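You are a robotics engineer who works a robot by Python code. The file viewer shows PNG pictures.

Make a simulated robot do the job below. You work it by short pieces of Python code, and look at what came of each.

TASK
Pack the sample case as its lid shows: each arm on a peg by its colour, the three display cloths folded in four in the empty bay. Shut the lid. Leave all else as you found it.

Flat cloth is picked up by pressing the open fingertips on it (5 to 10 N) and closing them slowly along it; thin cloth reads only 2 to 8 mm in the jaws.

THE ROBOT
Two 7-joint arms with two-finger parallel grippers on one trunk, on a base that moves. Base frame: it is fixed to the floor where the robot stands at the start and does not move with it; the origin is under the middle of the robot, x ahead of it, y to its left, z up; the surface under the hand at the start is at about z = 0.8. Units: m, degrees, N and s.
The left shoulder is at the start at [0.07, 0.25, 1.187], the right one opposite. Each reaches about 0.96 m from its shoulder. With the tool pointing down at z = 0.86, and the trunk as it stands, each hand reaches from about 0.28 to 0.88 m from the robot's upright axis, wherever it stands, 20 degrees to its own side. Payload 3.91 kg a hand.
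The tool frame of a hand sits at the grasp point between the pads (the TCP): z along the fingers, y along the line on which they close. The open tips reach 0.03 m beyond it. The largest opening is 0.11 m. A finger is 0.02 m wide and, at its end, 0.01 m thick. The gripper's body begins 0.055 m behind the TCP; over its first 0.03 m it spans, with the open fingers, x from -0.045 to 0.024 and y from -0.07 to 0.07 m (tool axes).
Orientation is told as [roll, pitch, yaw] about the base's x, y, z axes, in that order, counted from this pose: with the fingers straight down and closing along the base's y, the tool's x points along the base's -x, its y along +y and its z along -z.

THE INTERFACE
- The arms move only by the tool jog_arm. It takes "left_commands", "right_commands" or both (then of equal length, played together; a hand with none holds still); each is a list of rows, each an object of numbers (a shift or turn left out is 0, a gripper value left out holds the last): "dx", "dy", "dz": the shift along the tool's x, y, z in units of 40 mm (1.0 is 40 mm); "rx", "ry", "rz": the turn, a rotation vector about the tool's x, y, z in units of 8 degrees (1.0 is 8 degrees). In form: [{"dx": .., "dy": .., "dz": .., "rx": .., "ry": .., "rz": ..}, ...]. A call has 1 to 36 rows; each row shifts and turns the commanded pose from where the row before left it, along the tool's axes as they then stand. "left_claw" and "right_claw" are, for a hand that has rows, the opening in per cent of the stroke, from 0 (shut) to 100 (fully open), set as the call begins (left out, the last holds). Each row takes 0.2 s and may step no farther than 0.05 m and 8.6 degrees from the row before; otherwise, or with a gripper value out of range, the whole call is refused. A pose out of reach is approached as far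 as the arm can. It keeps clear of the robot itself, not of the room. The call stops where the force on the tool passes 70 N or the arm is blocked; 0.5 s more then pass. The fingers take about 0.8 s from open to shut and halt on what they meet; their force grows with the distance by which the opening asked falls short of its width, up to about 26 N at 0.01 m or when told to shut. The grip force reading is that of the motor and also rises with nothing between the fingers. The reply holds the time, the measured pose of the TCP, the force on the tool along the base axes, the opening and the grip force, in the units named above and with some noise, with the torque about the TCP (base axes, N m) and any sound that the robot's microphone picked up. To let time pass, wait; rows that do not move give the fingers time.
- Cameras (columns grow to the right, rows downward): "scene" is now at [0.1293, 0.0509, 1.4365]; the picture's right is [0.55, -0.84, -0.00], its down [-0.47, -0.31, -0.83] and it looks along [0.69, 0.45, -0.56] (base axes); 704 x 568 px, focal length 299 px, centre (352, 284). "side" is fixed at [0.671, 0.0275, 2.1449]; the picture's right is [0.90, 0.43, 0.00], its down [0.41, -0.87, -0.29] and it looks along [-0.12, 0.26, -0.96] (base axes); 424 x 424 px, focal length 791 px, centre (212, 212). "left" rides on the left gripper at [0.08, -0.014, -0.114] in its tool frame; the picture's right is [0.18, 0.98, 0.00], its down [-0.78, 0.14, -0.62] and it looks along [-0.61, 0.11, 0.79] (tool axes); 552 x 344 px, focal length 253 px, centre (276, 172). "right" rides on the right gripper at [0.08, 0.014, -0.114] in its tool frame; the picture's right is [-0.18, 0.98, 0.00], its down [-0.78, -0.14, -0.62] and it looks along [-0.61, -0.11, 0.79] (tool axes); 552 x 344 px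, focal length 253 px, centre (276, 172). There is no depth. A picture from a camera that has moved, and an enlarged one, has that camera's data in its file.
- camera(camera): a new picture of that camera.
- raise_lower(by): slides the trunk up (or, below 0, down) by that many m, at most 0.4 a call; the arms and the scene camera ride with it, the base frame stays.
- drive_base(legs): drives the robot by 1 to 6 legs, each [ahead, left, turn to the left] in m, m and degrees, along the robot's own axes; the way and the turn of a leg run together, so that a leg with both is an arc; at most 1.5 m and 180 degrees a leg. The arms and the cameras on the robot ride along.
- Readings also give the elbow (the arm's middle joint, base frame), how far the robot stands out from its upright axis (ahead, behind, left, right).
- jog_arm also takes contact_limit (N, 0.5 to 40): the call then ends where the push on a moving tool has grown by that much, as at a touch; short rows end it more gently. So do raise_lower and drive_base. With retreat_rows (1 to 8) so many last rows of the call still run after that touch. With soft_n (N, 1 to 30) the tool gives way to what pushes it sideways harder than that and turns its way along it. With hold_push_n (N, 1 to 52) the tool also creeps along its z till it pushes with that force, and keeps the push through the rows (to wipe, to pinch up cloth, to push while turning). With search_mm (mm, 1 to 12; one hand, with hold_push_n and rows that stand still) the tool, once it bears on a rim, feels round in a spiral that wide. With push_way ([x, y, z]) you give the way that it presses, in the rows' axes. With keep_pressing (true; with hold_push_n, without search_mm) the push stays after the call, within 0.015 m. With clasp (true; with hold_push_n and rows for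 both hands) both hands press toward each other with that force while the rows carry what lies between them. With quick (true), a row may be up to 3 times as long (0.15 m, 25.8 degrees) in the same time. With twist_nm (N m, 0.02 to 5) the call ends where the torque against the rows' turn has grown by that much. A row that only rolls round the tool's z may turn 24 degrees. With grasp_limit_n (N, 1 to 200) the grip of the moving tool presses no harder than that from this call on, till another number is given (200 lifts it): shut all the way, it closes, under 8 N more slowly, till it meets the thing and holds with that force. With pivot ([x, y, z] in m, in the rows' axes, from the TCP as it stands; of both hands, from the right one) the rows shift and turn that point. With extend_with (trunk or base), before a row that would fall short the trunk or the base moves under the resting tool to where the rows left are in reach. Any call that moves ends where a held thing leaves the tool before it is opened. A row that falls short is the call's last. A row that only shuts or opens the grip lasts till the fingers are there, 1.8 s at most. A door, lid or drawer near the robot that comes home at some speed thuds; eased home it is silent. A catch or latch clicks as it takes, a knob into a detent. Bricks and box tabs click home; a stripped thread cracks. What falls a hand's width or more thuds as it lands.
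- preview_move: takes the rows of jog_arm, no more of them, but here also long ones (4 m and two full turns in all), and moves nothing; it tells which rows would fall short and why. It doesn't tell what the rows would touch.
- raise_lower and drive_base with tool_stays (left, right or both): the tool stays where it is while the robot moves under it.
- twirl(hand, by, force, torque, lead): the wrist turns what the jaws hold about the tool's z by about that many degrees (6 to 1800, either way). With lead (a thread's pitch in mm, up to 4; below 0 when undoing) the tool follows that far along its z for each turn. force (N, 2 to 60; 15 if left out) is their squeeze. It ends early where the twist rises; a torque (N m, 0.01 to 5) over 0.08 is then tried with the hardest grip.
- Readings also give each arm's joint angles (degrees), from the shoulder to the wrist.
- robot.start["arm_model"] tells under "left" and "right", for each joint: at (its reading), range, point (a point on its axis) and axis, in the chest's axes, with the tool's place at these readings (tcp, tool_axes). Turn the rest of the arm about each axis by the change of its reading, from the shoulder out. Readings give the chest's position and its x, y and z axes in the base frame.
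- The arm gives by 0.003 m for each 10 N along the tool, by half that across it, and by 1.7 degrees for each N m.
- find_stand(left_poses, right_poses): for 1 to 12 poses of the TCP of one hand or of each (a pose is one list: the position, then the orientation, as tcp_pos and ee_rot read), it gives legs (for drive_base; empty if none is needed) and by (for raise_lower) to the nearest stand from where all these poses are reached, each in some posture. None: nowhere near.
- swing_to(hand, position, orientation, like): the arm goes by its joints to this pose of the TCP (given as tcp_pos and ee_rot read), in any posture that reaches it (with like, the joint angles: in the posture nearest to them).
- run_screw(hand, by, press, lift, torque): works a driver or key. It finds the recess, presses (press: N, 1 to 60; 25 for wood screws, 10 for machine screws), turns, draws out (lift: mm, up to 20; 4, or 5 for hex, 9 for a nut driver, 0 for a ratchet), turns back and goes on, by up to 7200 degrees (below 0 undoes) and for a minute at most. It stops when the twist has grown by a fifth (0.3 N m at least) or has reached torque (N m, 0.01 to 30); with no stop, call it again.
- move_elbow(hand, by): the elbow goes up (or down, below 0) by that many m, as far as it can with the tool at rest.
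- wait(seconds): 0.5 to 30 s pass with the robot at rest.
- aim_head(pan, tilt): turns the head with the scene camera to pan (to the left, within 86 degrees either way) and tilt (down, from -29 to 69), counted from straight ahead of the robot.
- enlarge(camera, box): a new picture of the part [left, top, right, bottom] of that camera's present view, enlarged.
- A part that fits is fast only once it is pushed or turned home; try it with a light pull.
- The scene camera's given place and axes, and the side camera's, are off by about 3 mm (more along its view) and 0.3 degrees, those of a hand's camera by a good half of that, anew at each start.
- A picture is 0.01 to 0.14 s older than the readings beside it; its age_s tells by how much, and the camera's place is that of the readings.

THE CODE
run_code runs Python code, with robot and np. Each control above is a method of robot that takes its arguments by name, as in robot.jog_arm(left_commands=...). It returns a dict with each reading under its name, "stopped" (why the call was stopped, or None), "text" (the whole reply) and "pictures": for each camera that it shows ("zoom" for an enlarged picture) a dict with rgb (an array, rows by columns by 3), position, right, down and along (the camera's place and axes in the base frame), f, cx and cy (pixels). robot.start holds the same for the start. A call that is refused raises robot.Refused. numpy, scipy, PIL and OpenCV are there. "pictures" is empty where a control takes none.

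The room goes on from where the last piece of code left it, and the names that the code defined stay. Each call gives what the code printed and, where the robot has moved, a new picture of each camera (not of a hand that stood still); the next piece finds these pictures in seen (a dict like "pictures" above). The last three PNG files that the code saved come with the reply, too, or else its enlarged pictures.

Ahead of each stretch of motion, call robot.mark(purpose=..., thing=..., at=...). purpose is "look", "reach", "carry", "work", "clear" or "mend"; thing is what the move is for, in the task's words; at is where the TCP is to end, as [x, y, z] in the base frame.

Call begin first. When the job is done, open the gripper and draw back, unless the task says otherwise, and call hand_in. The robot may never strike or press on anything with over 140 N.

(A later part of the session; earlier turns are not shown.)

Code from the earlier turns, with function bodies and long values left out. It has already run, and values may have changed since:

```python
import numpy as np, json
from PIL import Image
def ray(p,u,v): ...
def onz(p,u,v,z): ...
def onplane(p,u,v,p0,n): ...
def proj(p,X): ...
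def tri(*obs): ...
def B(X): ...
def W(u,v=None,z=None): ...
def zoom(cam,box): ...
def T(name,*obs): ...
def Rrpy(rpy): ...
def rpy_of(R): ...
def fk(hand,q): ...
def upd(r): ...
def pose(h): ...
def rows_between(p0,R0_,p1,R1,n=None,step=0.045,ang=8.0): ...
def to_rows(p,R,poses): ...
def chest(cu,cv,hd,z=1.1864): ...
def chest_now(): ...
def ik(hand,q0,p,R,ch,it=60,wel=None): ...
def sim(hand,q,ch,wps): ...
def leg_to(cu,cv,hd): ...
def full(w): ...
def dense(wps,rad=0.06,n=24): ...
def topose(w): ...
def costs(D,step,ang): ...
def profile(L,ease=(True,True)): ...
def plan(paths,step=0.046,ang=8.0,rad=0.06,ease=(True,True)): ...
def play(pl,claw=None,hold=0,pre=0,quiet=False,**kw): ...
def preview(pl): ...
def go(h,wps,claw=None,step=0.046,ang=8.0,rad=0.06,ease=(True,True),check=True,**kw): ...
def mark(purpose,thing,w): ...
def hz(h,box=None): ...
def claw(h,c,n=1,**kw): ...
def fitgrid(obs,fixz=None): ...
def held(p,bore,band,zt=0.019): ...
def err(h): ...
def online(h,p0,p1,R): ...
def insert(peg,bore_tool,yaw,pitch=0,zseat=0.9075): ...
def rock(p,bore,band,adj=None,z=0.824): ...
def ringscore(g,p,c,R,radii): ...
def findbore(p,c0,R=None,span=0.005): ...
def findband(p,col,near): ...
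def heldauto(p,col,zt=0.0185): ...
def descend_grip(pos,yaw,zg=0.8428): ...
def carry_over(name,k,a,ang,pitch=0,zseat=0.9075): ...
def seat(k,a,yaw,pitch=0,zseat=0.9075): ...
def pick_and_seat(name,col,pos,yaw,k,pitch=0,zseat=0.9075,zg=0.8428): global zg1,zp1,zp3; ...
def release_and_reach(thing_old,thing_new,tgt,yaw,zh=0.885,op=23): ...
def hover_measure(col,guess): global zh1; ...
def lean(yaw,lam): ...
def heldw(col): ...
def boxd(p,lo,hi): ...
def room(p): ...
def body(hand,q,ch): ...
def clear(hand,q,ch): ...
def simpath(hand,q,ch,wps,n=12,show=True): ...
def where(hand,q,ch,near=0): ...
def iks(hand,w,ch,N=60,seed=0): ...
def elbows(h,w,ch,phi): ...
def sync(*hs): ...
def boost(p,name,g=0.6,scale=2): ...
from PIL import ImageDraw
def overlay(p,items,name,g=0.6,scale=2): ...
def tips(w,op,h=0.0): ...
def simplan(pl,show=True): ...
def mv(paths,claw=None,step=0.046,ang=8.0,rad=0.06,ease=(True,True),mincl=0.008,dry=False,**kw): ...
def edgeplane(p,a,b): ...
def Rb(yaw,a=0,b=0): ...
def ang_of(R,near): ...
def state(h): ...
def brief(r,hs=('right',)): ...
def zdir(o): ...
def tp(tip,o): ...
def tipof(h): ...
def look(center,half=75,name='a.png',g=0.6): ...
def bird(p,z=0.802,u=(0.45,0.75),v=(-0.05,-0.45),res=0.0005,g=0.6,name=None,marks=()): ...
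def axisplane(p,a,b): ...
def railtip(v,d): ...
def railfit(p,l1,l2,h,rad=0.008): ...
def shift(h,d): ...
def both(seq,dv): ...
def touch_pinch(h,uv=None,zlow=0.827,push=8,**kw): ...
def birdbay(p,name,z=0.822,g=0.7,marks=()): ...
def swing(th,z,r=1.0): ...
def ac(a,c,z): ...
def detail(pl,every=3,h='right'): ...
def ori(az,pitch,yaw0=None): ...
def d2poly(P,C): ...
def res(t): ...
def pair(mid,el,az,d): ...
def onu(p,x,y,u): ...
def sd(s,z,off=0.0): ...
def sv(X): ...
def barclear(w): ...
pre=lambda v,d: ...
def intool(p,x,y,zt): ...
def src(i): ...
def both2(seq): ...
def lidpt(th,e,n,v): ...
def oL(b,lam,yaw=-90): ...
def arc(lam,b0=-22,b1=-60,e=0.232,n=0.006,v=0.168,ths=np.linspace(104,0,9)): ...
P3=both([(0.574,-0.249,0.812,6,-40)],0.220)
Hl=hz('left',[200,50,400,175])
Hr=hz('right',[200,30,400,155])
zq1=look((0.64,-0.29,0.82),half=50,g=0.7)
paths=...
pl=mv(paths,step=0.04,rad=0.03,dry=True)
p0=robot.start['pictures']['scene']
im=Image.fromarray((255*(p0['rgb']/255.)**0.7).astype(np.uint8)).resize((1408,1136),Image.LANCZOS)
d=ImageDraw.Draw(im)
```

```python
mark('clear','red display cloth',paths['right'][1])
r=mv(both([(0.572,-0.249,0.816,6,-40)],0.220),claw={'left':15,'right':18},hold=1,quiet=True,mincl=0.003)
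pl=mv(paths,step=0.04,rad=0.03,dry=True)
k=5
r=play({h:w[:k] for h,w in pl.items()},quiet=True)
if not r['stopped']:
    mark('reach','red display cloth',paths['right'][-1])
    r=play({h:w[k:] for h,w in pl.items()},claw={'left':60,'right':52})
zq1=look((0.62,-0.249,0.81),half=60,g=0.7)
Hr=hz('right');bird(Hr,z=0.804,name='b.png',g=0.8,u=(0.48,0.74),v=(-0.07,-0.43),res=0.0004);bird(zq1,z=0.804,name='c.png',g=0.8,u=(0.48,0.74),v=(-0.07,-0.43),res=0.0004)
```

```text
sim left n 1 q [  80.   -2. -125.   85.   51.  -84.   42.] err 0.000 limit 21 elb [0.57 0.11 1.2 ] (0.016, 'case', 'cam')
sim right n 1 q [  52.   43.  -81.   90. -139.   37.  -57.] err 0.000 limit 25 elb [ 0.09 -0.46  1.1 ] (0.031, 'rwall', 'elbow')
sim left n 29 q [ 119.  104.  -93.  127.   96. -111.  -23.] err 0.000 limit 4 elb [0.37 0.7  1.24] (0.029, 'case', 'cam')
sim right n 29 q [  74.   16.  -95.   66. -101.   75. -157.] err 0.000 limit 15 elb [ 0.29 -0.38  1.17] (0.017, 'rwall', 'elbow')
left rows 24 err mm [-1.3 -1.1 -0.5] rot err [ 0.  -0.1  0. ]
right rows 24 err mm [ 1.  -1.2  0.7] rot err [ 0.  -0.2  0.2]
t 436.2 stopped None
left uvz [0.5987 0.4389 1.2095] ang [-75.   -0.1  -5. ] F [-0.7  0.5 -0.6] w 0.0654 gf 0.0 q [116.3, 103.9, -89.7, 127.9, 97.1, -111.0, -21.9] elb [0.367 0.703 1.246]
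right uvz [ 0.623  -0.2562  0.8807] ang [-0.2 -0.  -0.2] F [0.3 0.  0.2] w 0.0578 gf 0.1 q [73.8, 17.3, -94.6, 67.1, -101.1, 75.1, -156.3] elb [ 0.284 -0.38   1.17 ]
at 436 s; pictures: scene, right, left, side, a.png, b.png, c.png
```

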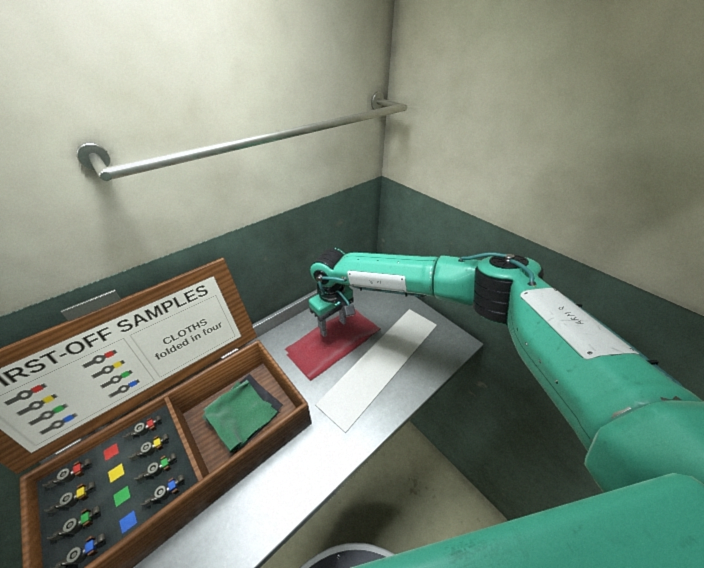

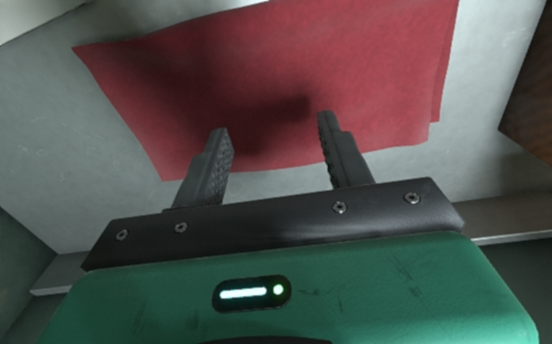

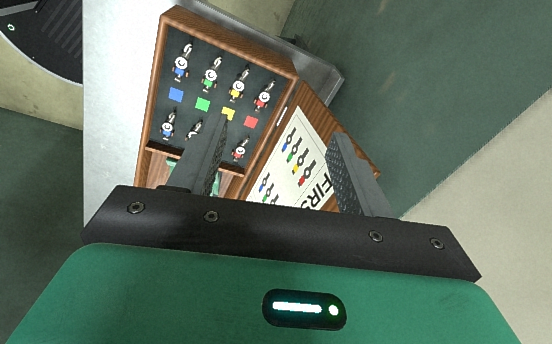

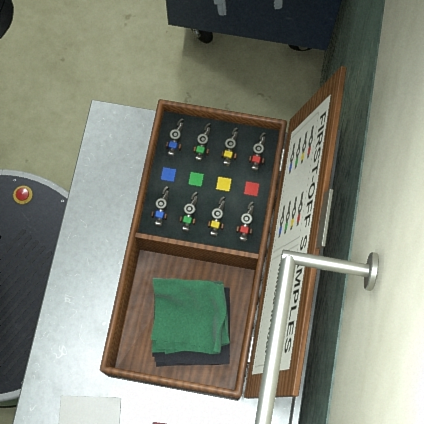

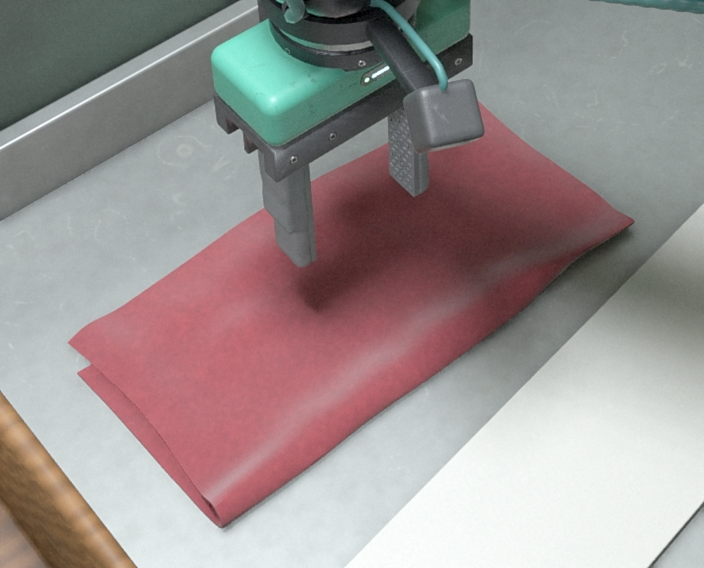

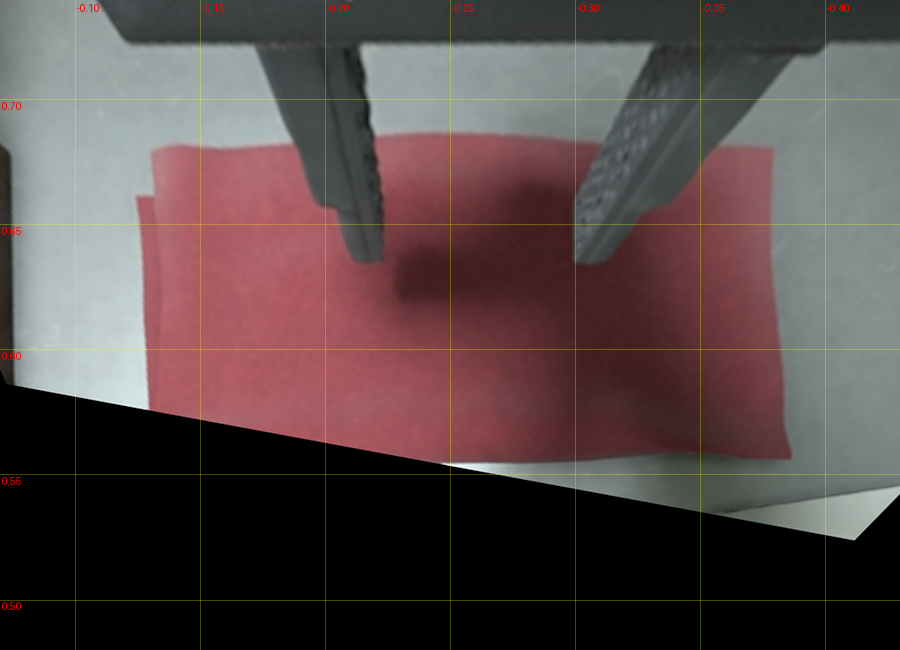

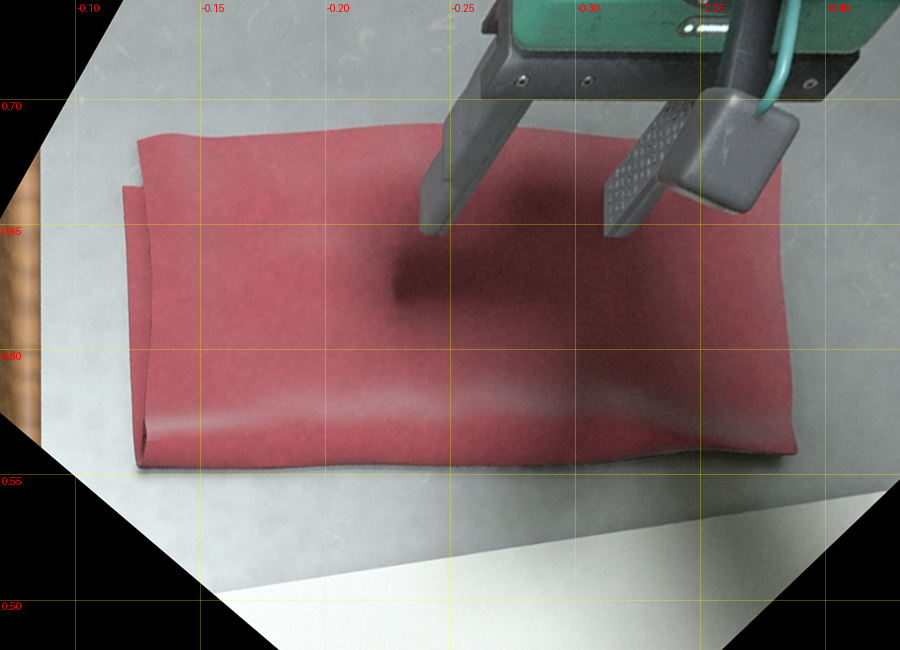

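```python
mark('reach','red display cloth',(0.618,-0.2585,0.833))
sync('right')
r=go('right',[(0.618,-0.2585,0.848,1,0,0)],step=0.014,ease=(True,False),quiet=True)
mark('work','red display cloth',(0.618,-0.2585,0.833))
r=touch_pinch('right',(0.618,-0.2585))
zq1=look((0.62,-0.25,0.81),half=55,g=0.7)
Hr=hz('right',[100,0,460,224]);boost(Hr,'b.png',g=0.7)
bird(zq1,z=0.804,name='c.png',g=0.8,u=(0.48,0.74),v=(-0.07,-0.43),res=0.0004)
```

```text
touch [ 0.6185 -0.2575  0.8016] True
t 445.7 stopped None
right uvz [ 0.6187 -0.2578  0.8312] ang [0.9 0.  0. ] F [-1.  -0.2  7.1] w 0.0034 gf 10.2 q [70.1, 15.6, -96.0, 62.5, -102.4, 71.3, -159.3] elb [ 0.284 -0.368  1.145]
at 446 s; pictures: scene, right, side, a.png, b.png, c.png
```

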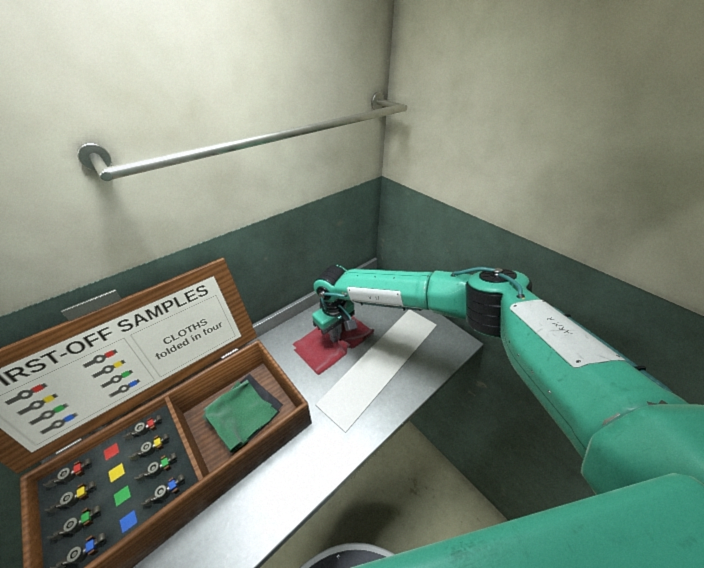

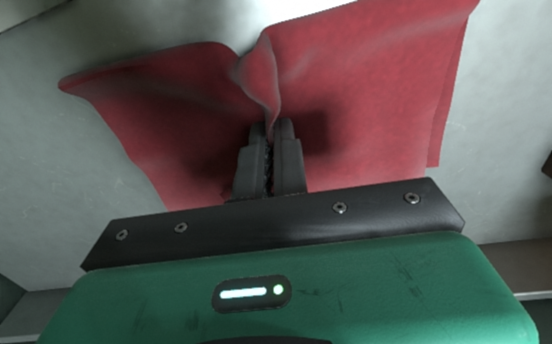

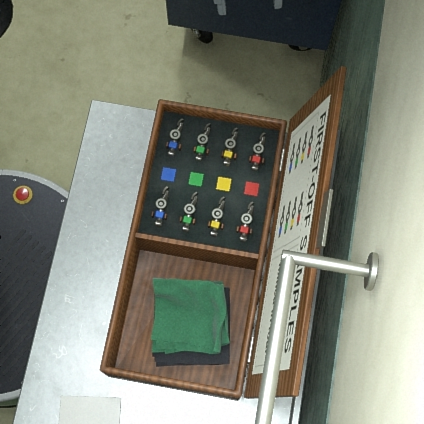

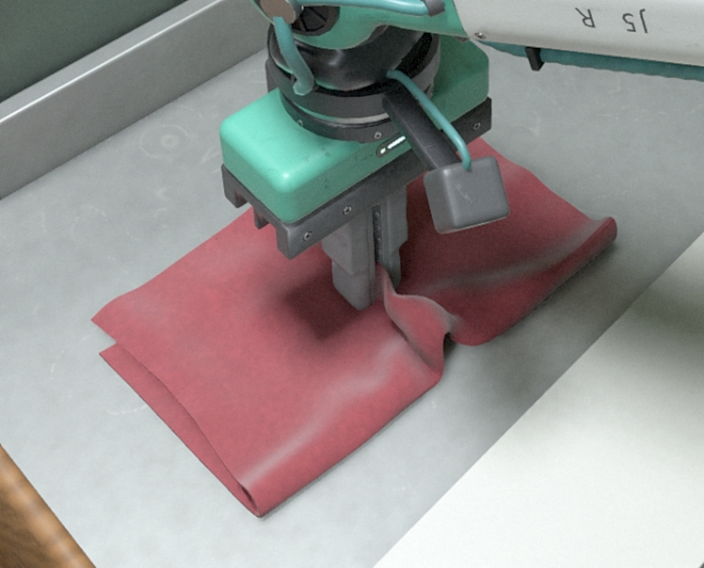

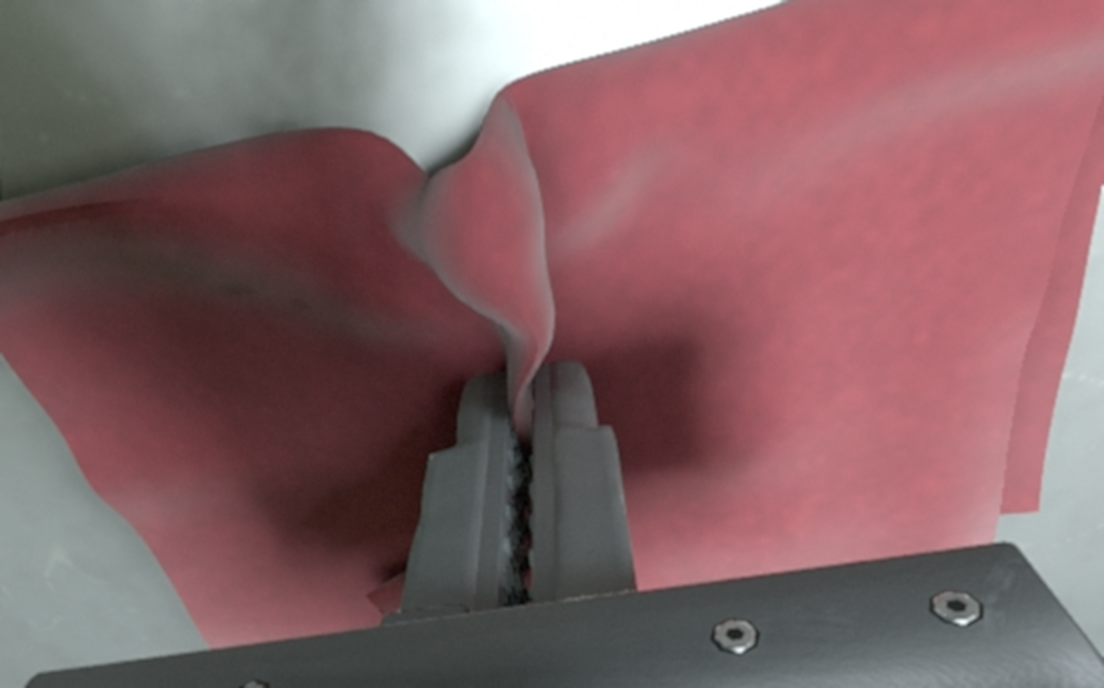

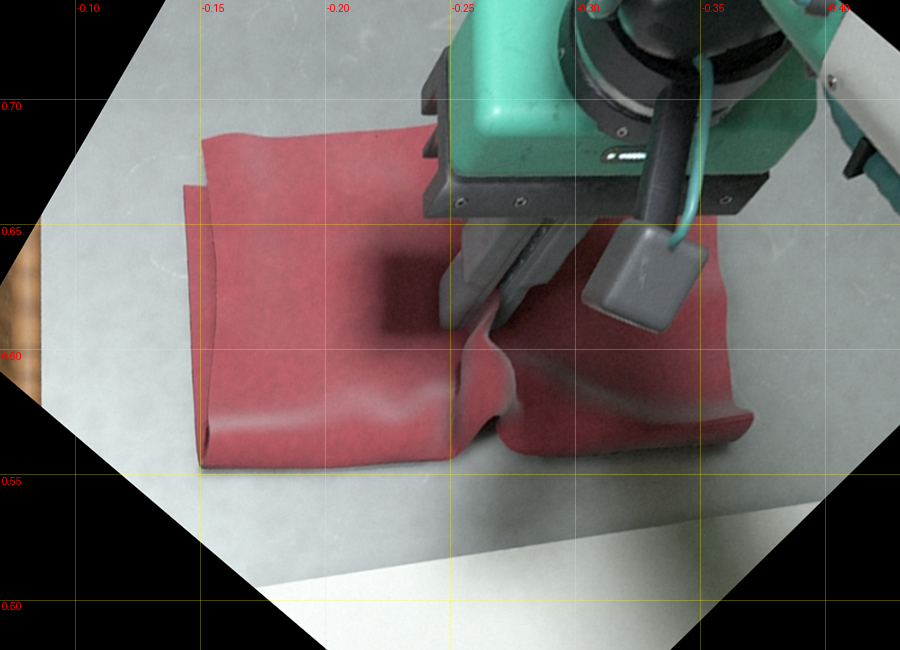

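```python
path=[tp((0.618,-0.258,0.86),(1,0,0)),tp((0.612,-0.252,0.945),(1,0,0)),tp((0.595,-0.17,1.04),(3,0,0)),tp(sd(-0.060,1.04),(7,0,0)),tp(sd(-0.058,0.985),(8,-2,0))]
mark('carry','red display cloth',tp(sd(0.03,0.862),(12,-24,-7)))
r=mv({'right':path},claw={'right':0},step=0.022,rad=0.05,hold=1)
zc=look(sd(-0.05,0.91),half=55,name='a.png')
p=hz('right'); boost(p,'c.png',g=0.7,scale=2)
z=zoom('side',[110,240,260,390]); boost(z,'b.png',g=0.7,scale=2)
```

```text
sim right n 23 q [  83.    1.  -93.   83.  -97.   88. -134.] err 0.000 limit 12 elb [ 0.36 -0.29  1.23] (0.068, 'rail', 'fore')
right rows 24 err mm [-0.5  0.  -3.5] rot err [-0.2  0.   0.1]
t 450.7 stopped None
right uvz [ 0.5916 -0.0111  1.0115] ang [ 7.9 -1.8  0. ] F [0.5 0.2 0.3] w 0.0034 gf 10.6 q [83.5, 1.3, -93.5, 84.1, -97.3, 87.1, -133.1] elb [ 0.359 -0.296  1.233]
at 452 s; pictures: scene, right, side, a.png, c.png, b.png
```

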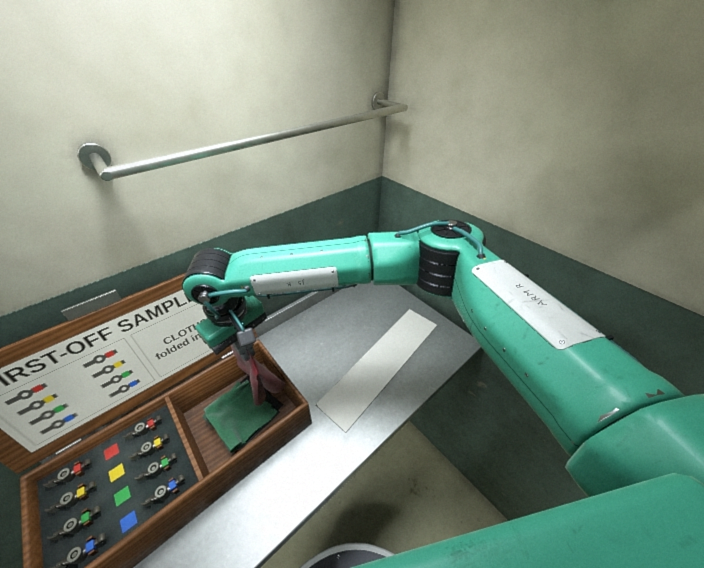

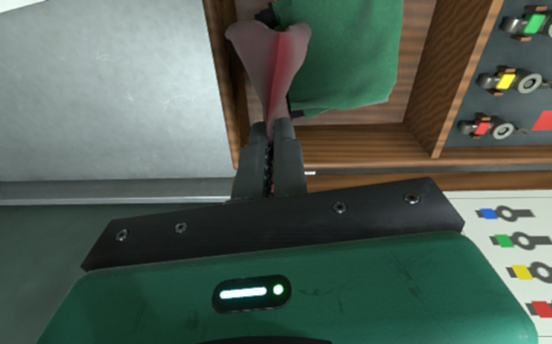

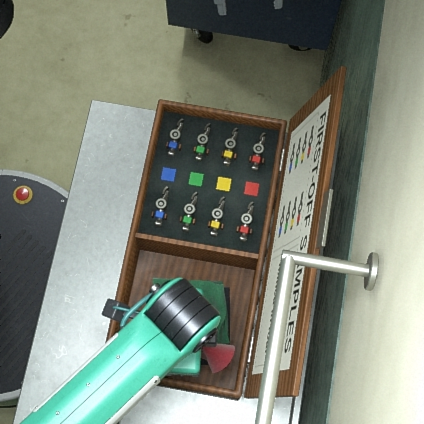

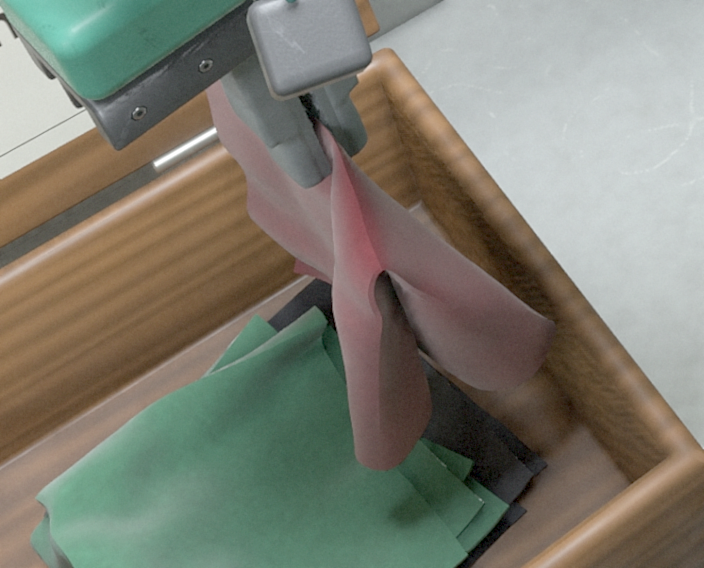

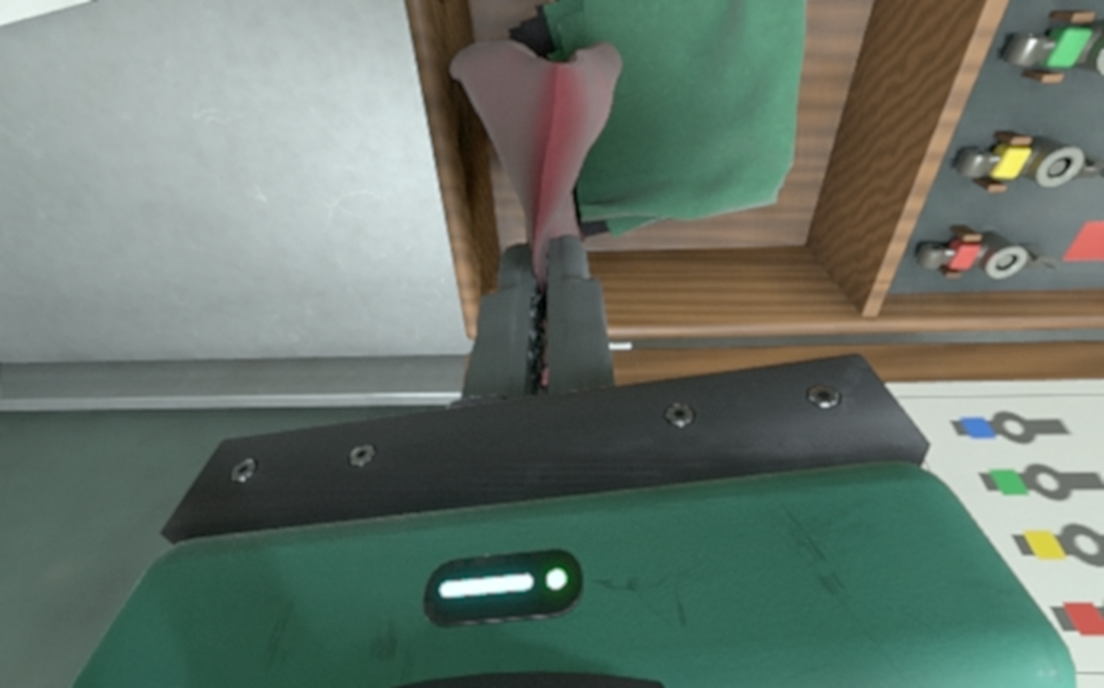

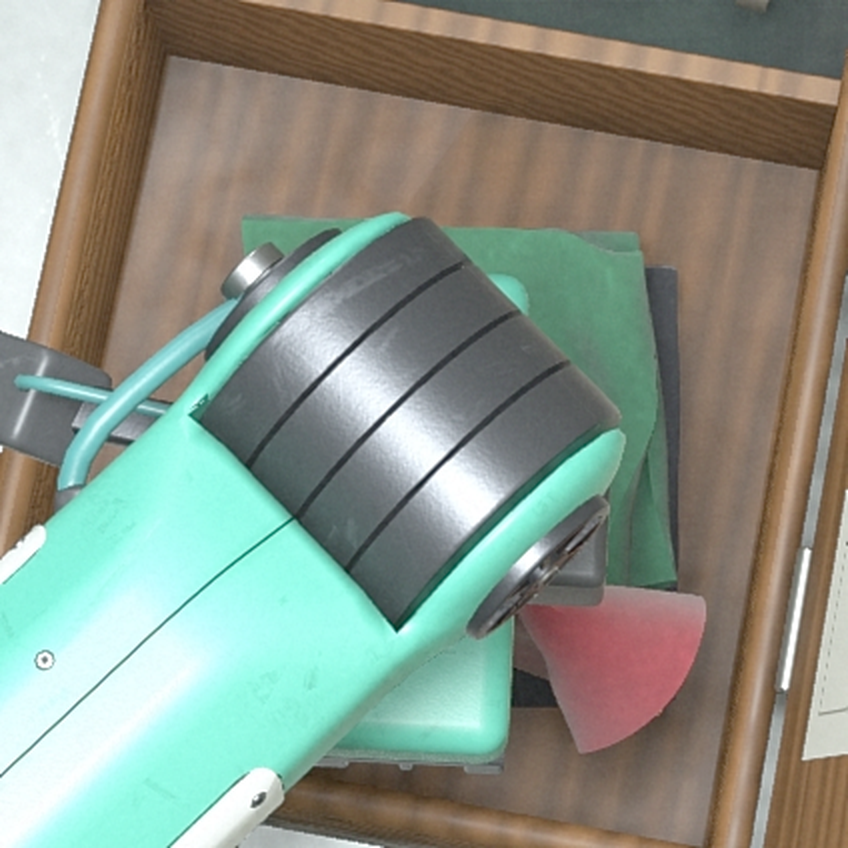

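```python
sync('right');print(tipof('right'),sv(W(*tipof('right'))))
print(sv(T('lead front',(zc,378,468),(p,606/2,44/2))))
print(sv(T('trail front',(zc,553,323),(p,452/2,70/2))))
print(sv(T('spine front',(zc,383,272),(p,560/2,62/2))))
print(sv(T('spine back',(zc,210,88),(z,706/2,598/2))))
print(sv(T('back 2',(zc,250,215),(z,583/2,752/2))))
print(sv(T('back 3',(zc,250,215),(z,706/2,598/2))))
Hl=hz('left');boost(Hl,'a.png',g=0.7,scale=2)
c=proj(Hl,W(0.59,-0.01,0.93))[0];print(c)
zl=hz('left',[c[0]-45,c[1]-28,c[0]+45,c[1]+28]);boost(zl,'b.png',g=0.7,scale=2)
```

```text
[ 0.5915 -0.012   0.9815] (np.float64(-0.058), np.float64(-0.001))
lead front [0.5225 0.1518 0.8736] [0.5439 0.0143 0.8736] [0.003 0.003]
(np.float64(-0.024), np.float64(-0.043))
trail front [0.546  0.0852 0.8794] [ 0.5497 -0.0561  0.8794] [0.0004 0.0004]
(np.float64(-0.094), np.float64(-0.049))
spine front [0.5145 0.1295 0.9941] [ 0.5305 -0.0053  0.9941] [0.0004 0.0004]
(np.float64(-0.041), np.float64(-0.059))
spine back [0.6393 0.1724 0.9578] [0.6622 0.0045 0.9578] [0.0017 0.0017]
(np.float64(-0.054), np.float64(0.072))
back 2 [0.624  0.1513 0.8999] [ 0.6419 -0.012   0.8999] [0.0224 0.0224]
(np.float64(-0.067), np.float64(0.049))
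back 3 [0.6373 0.1795 0.8835] [0.662  0.0119 0.8835] [0.0037 0.0037]
(np.float64(-0.047), np.float64(0.073))
[184.048  227.3673]
at 452 s; pictures: a.png, b.png
```

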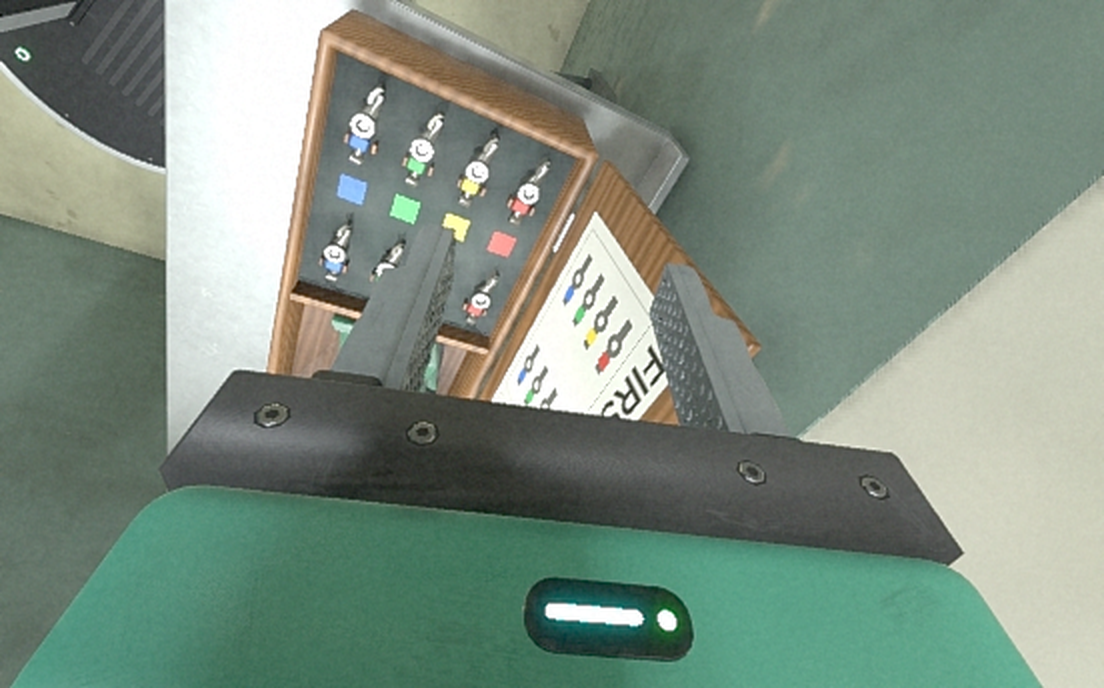

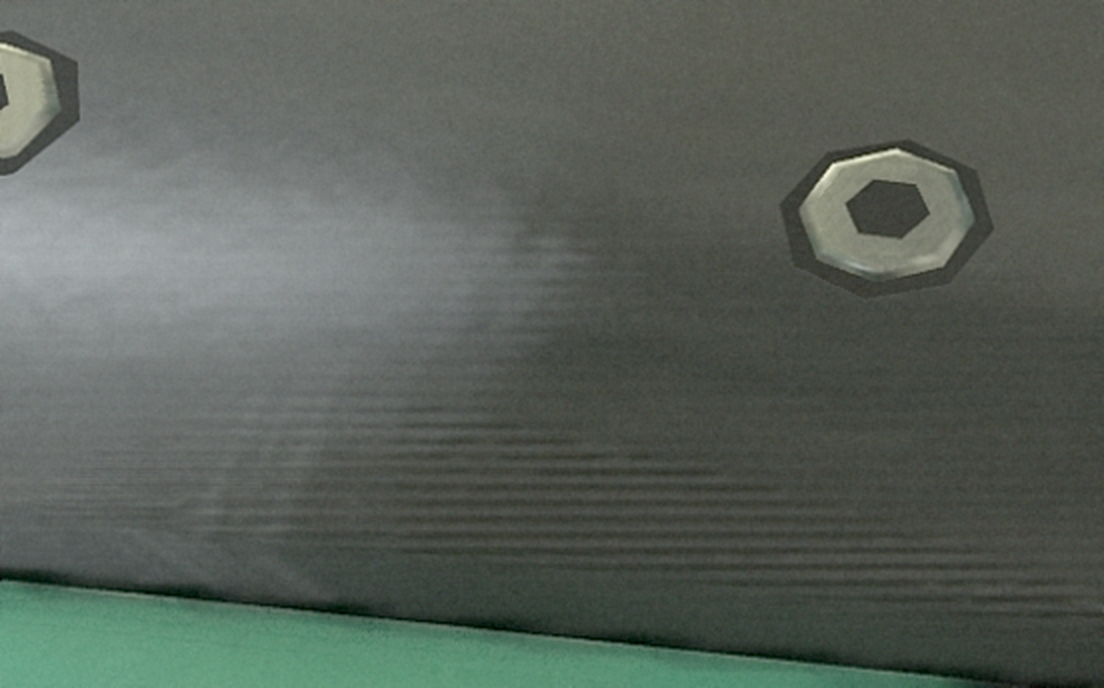

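```python
r=mv({'right':[tp((0.595,-0.022,0.958),(6,-5,0)),tp((0.598,-0.043,0.940),(3,-9,0))]},step=0.012,rad=0.012,mincl=0.0,hold=1)
zc=look(sd(-0.06,0.87),half=50,name='a.png')
p=hz('right'); boost(p,'c.png',g=0.7,scale=2)
z=zoom('side',[110,260,260,410]); boost(z,'b.png',g=0.7,scale=2)
```

```text
sim right n 6 q [  82.    0.  -99.   80. -102.   87. -130.] err 0.000 limit 23 elb [ 0.36 -0.29  1.22] (0.072, 'lid', 'motor')
right rows 7 err mm [-0.6 -0.4  0.1] rot err [ 0.3  0.2 -0.5]
t 453.2 stopped None
right uvz [ 0.5974 -0.0387  0.9697] ang [ 3.5 -9.3  0.1] F [0.7 0.3 0.1] w 0.0034 gf 10.1 q [82.5, 0.3, -98.7, 81.0, -101.8, 87.7, -129.5] elb [ 0.36  -0.289  1.224]
at 454 s; pictures: scene, right, side, a.png, c.png, b.png
```

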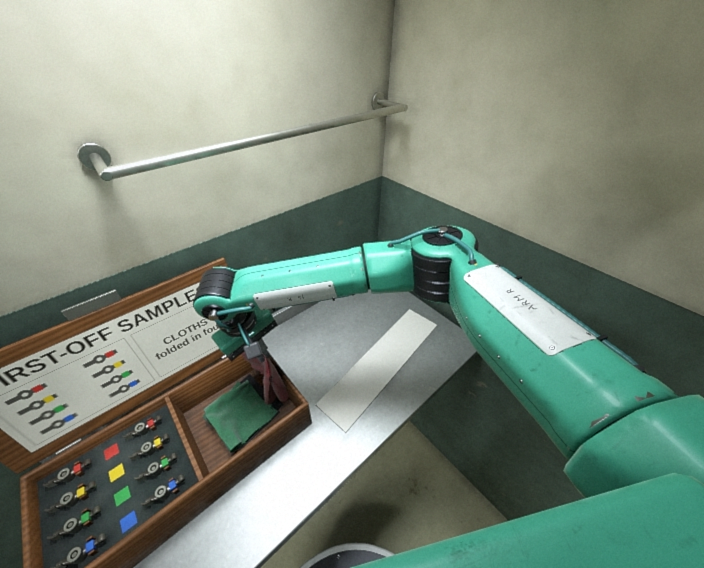

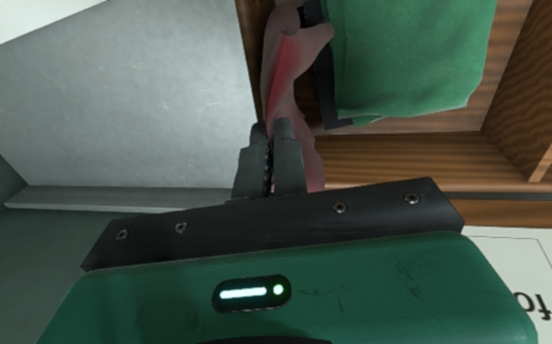

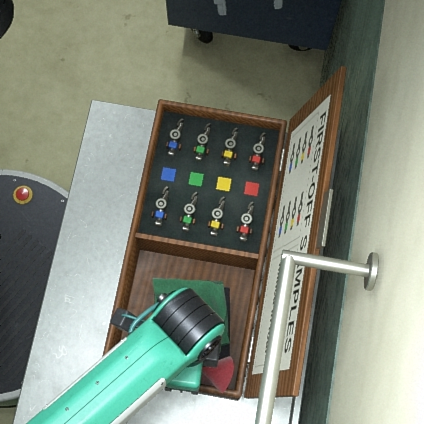

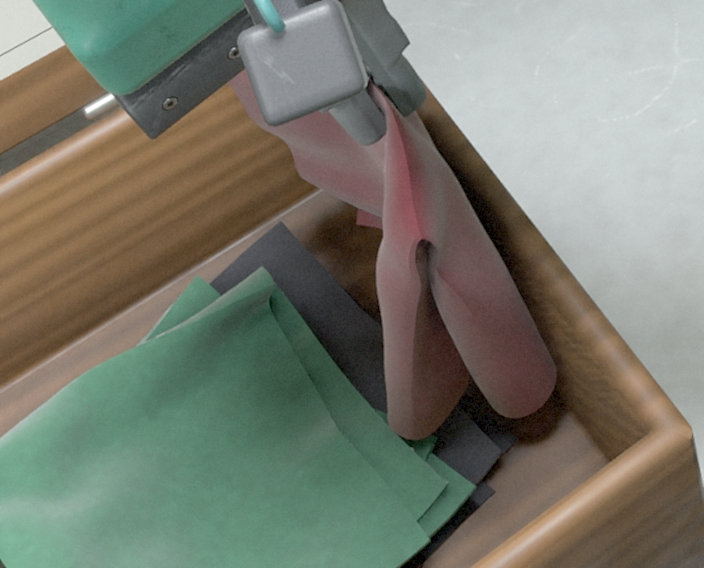

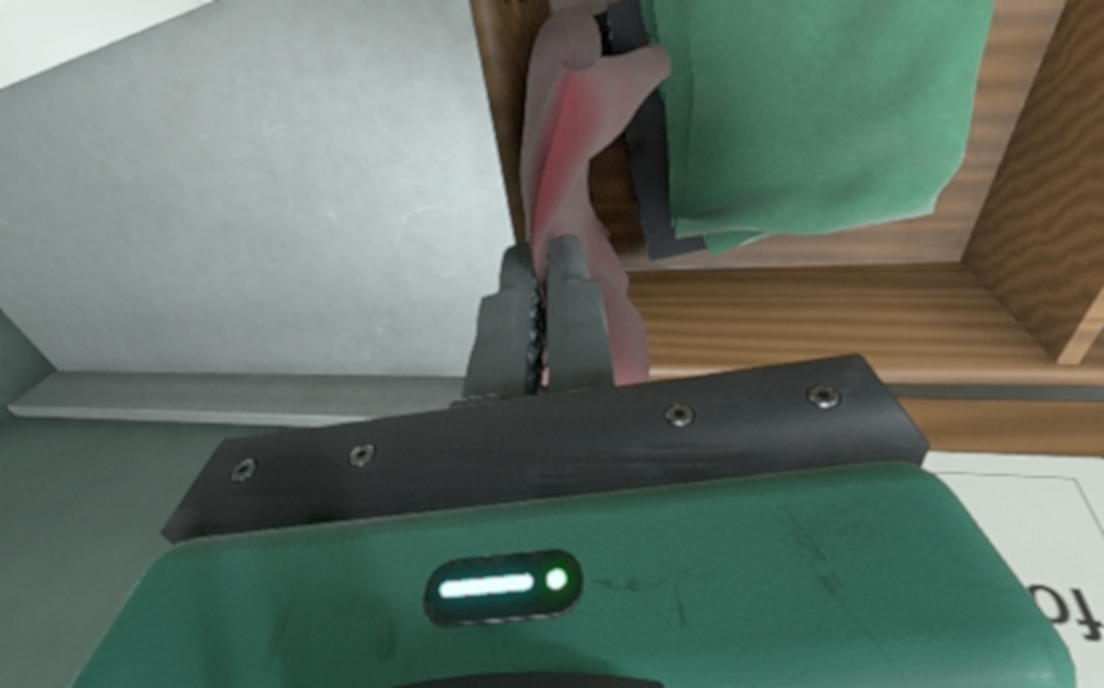

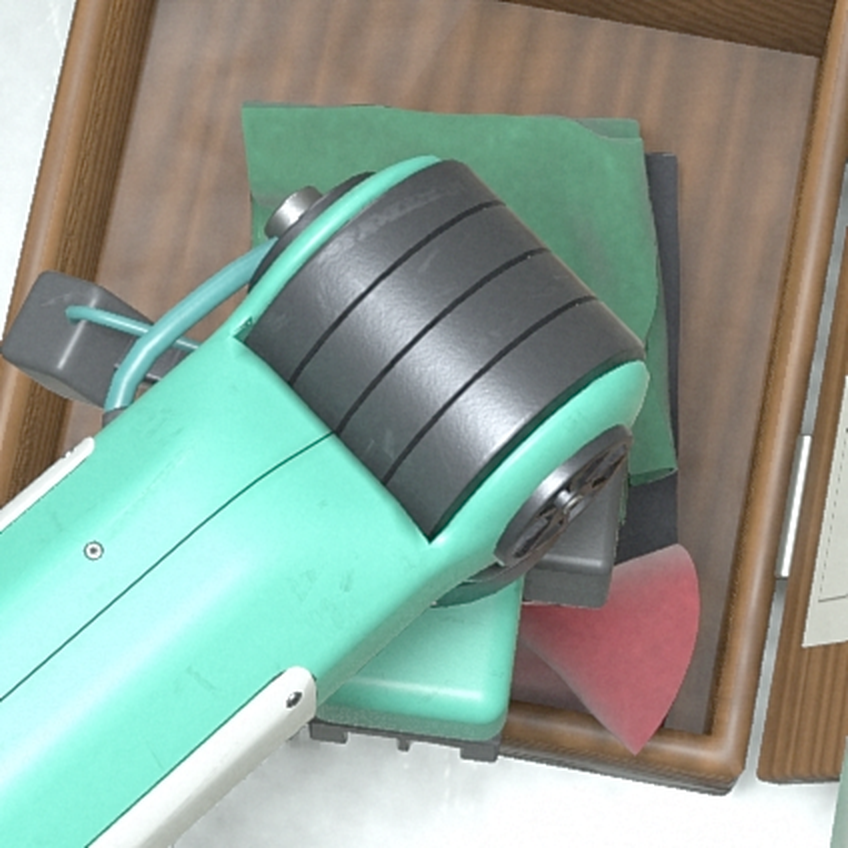

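```python
print(tipof('right'),sv(W(*tipof('right'))))
print(sv(T('lead front',(zc,412,438),(p,668/2,60/2))))
print(sv(T('trail front',(zc,515,417),(p,573/2,8/2))))
print(sv(T('lead back',(zc,358,225),(p,608/2,234/2))))
print(sv(T('lead back mid',(zc,300,177),(p,628/2,278/2))))
print(sv(T('green back corner',(zc,263,268),(p,673/2,218/2))))
print(sv(T('grey back corner',(zc,280,222),(p,650/2,258/2))))
for path in ([tp(sd(-0.078,0.924),(4,-10,0)),tp(sd(-0.032,0.912),(7,-14,-2.5)),tp(sd(0.008,0.888),(11,-20,-5)),tp(sd(0.037,0.860),(12,-24,-7))],):
    pl=mv({'right':path},step=0.014,rad=0.02,dry=True);print([barclear(w) for w in path])
```

```text
[ 0.5974 -0.0435  0.9401] (np.float64(-0.09), np.float64(-0.0))
lead front [0.5441 0.1359 0.8194] [ 0.5608 -0.0066  0.8194] [0.002 0.002]
(np.float64(-0.047), np.float64(-0.03))
trail front [0.529  0.0971 0.834 ] [ 0.5363 -0.0403  0.834 ] [0.0031 0.0031]
(np.float64(-0.076), np.float64(-0.06))
lead back [0.6318 0.1303 0.8219] [ 0.6442 -0.0343  0.8219] [0.0013 0.0013]
(np.float64(-0.089), np.float64(0.047))
lead back mid [0.6392 0.1441 0.8519] [ 0.6549 -0.0229  0.8519] [0.0006 0.0006]
(np.float64(-0.08), np.float64(0.06))
green back corner [0.5974 0.1585 0.866 ] [0.6181 0.0017 0.866 ] [0.0042 0.0042]
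(np.float64(-0.049), np.float64(0.028))
grey back corner [0.6329 0.1545 0.8388] [ 0.6514 -0.0111  0.8388] [0.0015 0.0015]
(np.float64(-0.067), np.float64(0.059))
sim right n 14 q [  76.  -21. -112.   70. -113.   90. -123.] err 0.000 limit 2 elb [ 0.39 -0.14  1.19] (0.019, 'case', 'body')
[{'div': 0.1518, 'right': 0.0529, 'front': 0.1167, 'back': 0.0772}, {'div': 0.1048, 'right': 0.0624, 'front': 0.1024, 'back': 0.0804}, {'div': 0.0548, 'right': 0.0897, 'front': 0.0843, 'back': 0.0803}, {'div': 0.0177, 'right': 0.1178, 'front': 0.0605, 'back': 0.0735}]
at 454 s; pictures: scene, side
```

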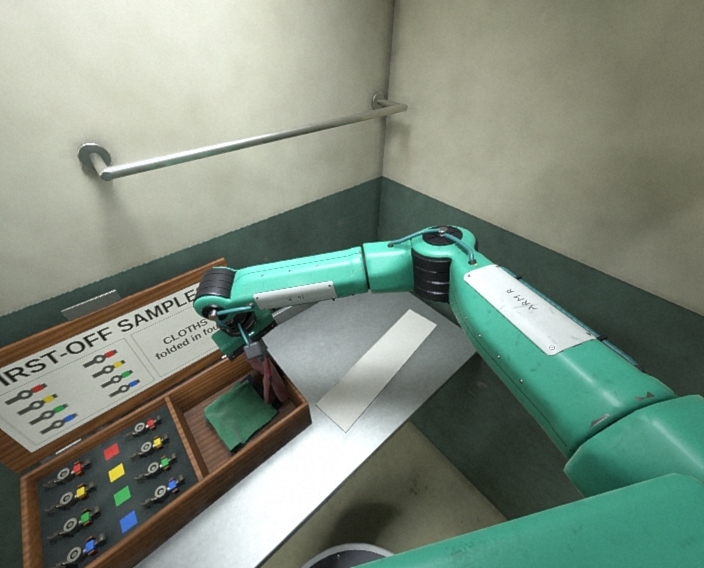

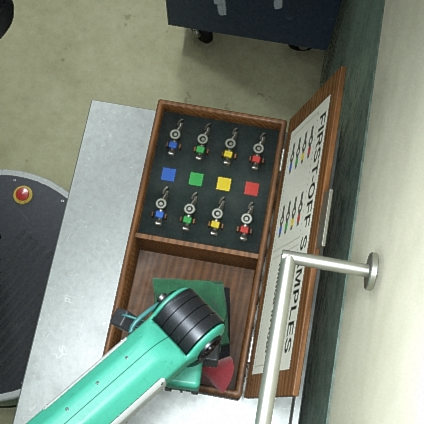

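```python
path=[tp(sd(-0.076,0.927),(4,-10,0)),tp(sd(-0.030,0.916),(7,-14,-2.5)),tp(sd(0.012,0.891),(11,-20,-5)),tp(sd(0.039,0.861),(12,-24,-7))]
r=mv({'right':path},step=0.013,rad=0.02,mincl=0.0,hold=1)
zc=look(sd(0,0.84),half=50,name='a.png')
p=hz('right'); boost(p,'c.png',g=0.7,scale=2)
z=zoom('side',[110,240,260,390]); boost(z,'b.png',g=0.7,scale=2)
```

```text
sim right n 15 q [  76.  -22. -111.   70. -112.   90. -123.] err 0.000 limit 1 elb [ 0.39 -0.14  1.19] (0.02, 'case', 'body')
right rows 16 err mm [-0.8 -0.7  0. ] rot err [ 0.2  0.  -0.4]
t 457.0 stopped None
right uvz [0.5709 0.0948 0.8882] ang [ 12.4 -24.2  -7. ] F [0.3 0.5 0.8] w 0.0034 gf 10.1 q [77.0, -21.3, -112.0, 71.1, -112.0, 90.1, -122.2] elb [ 0.393 -0.141  1.19 ]
at 457 s; pictures: scene, right, side, a.png, c.png, b.png
```

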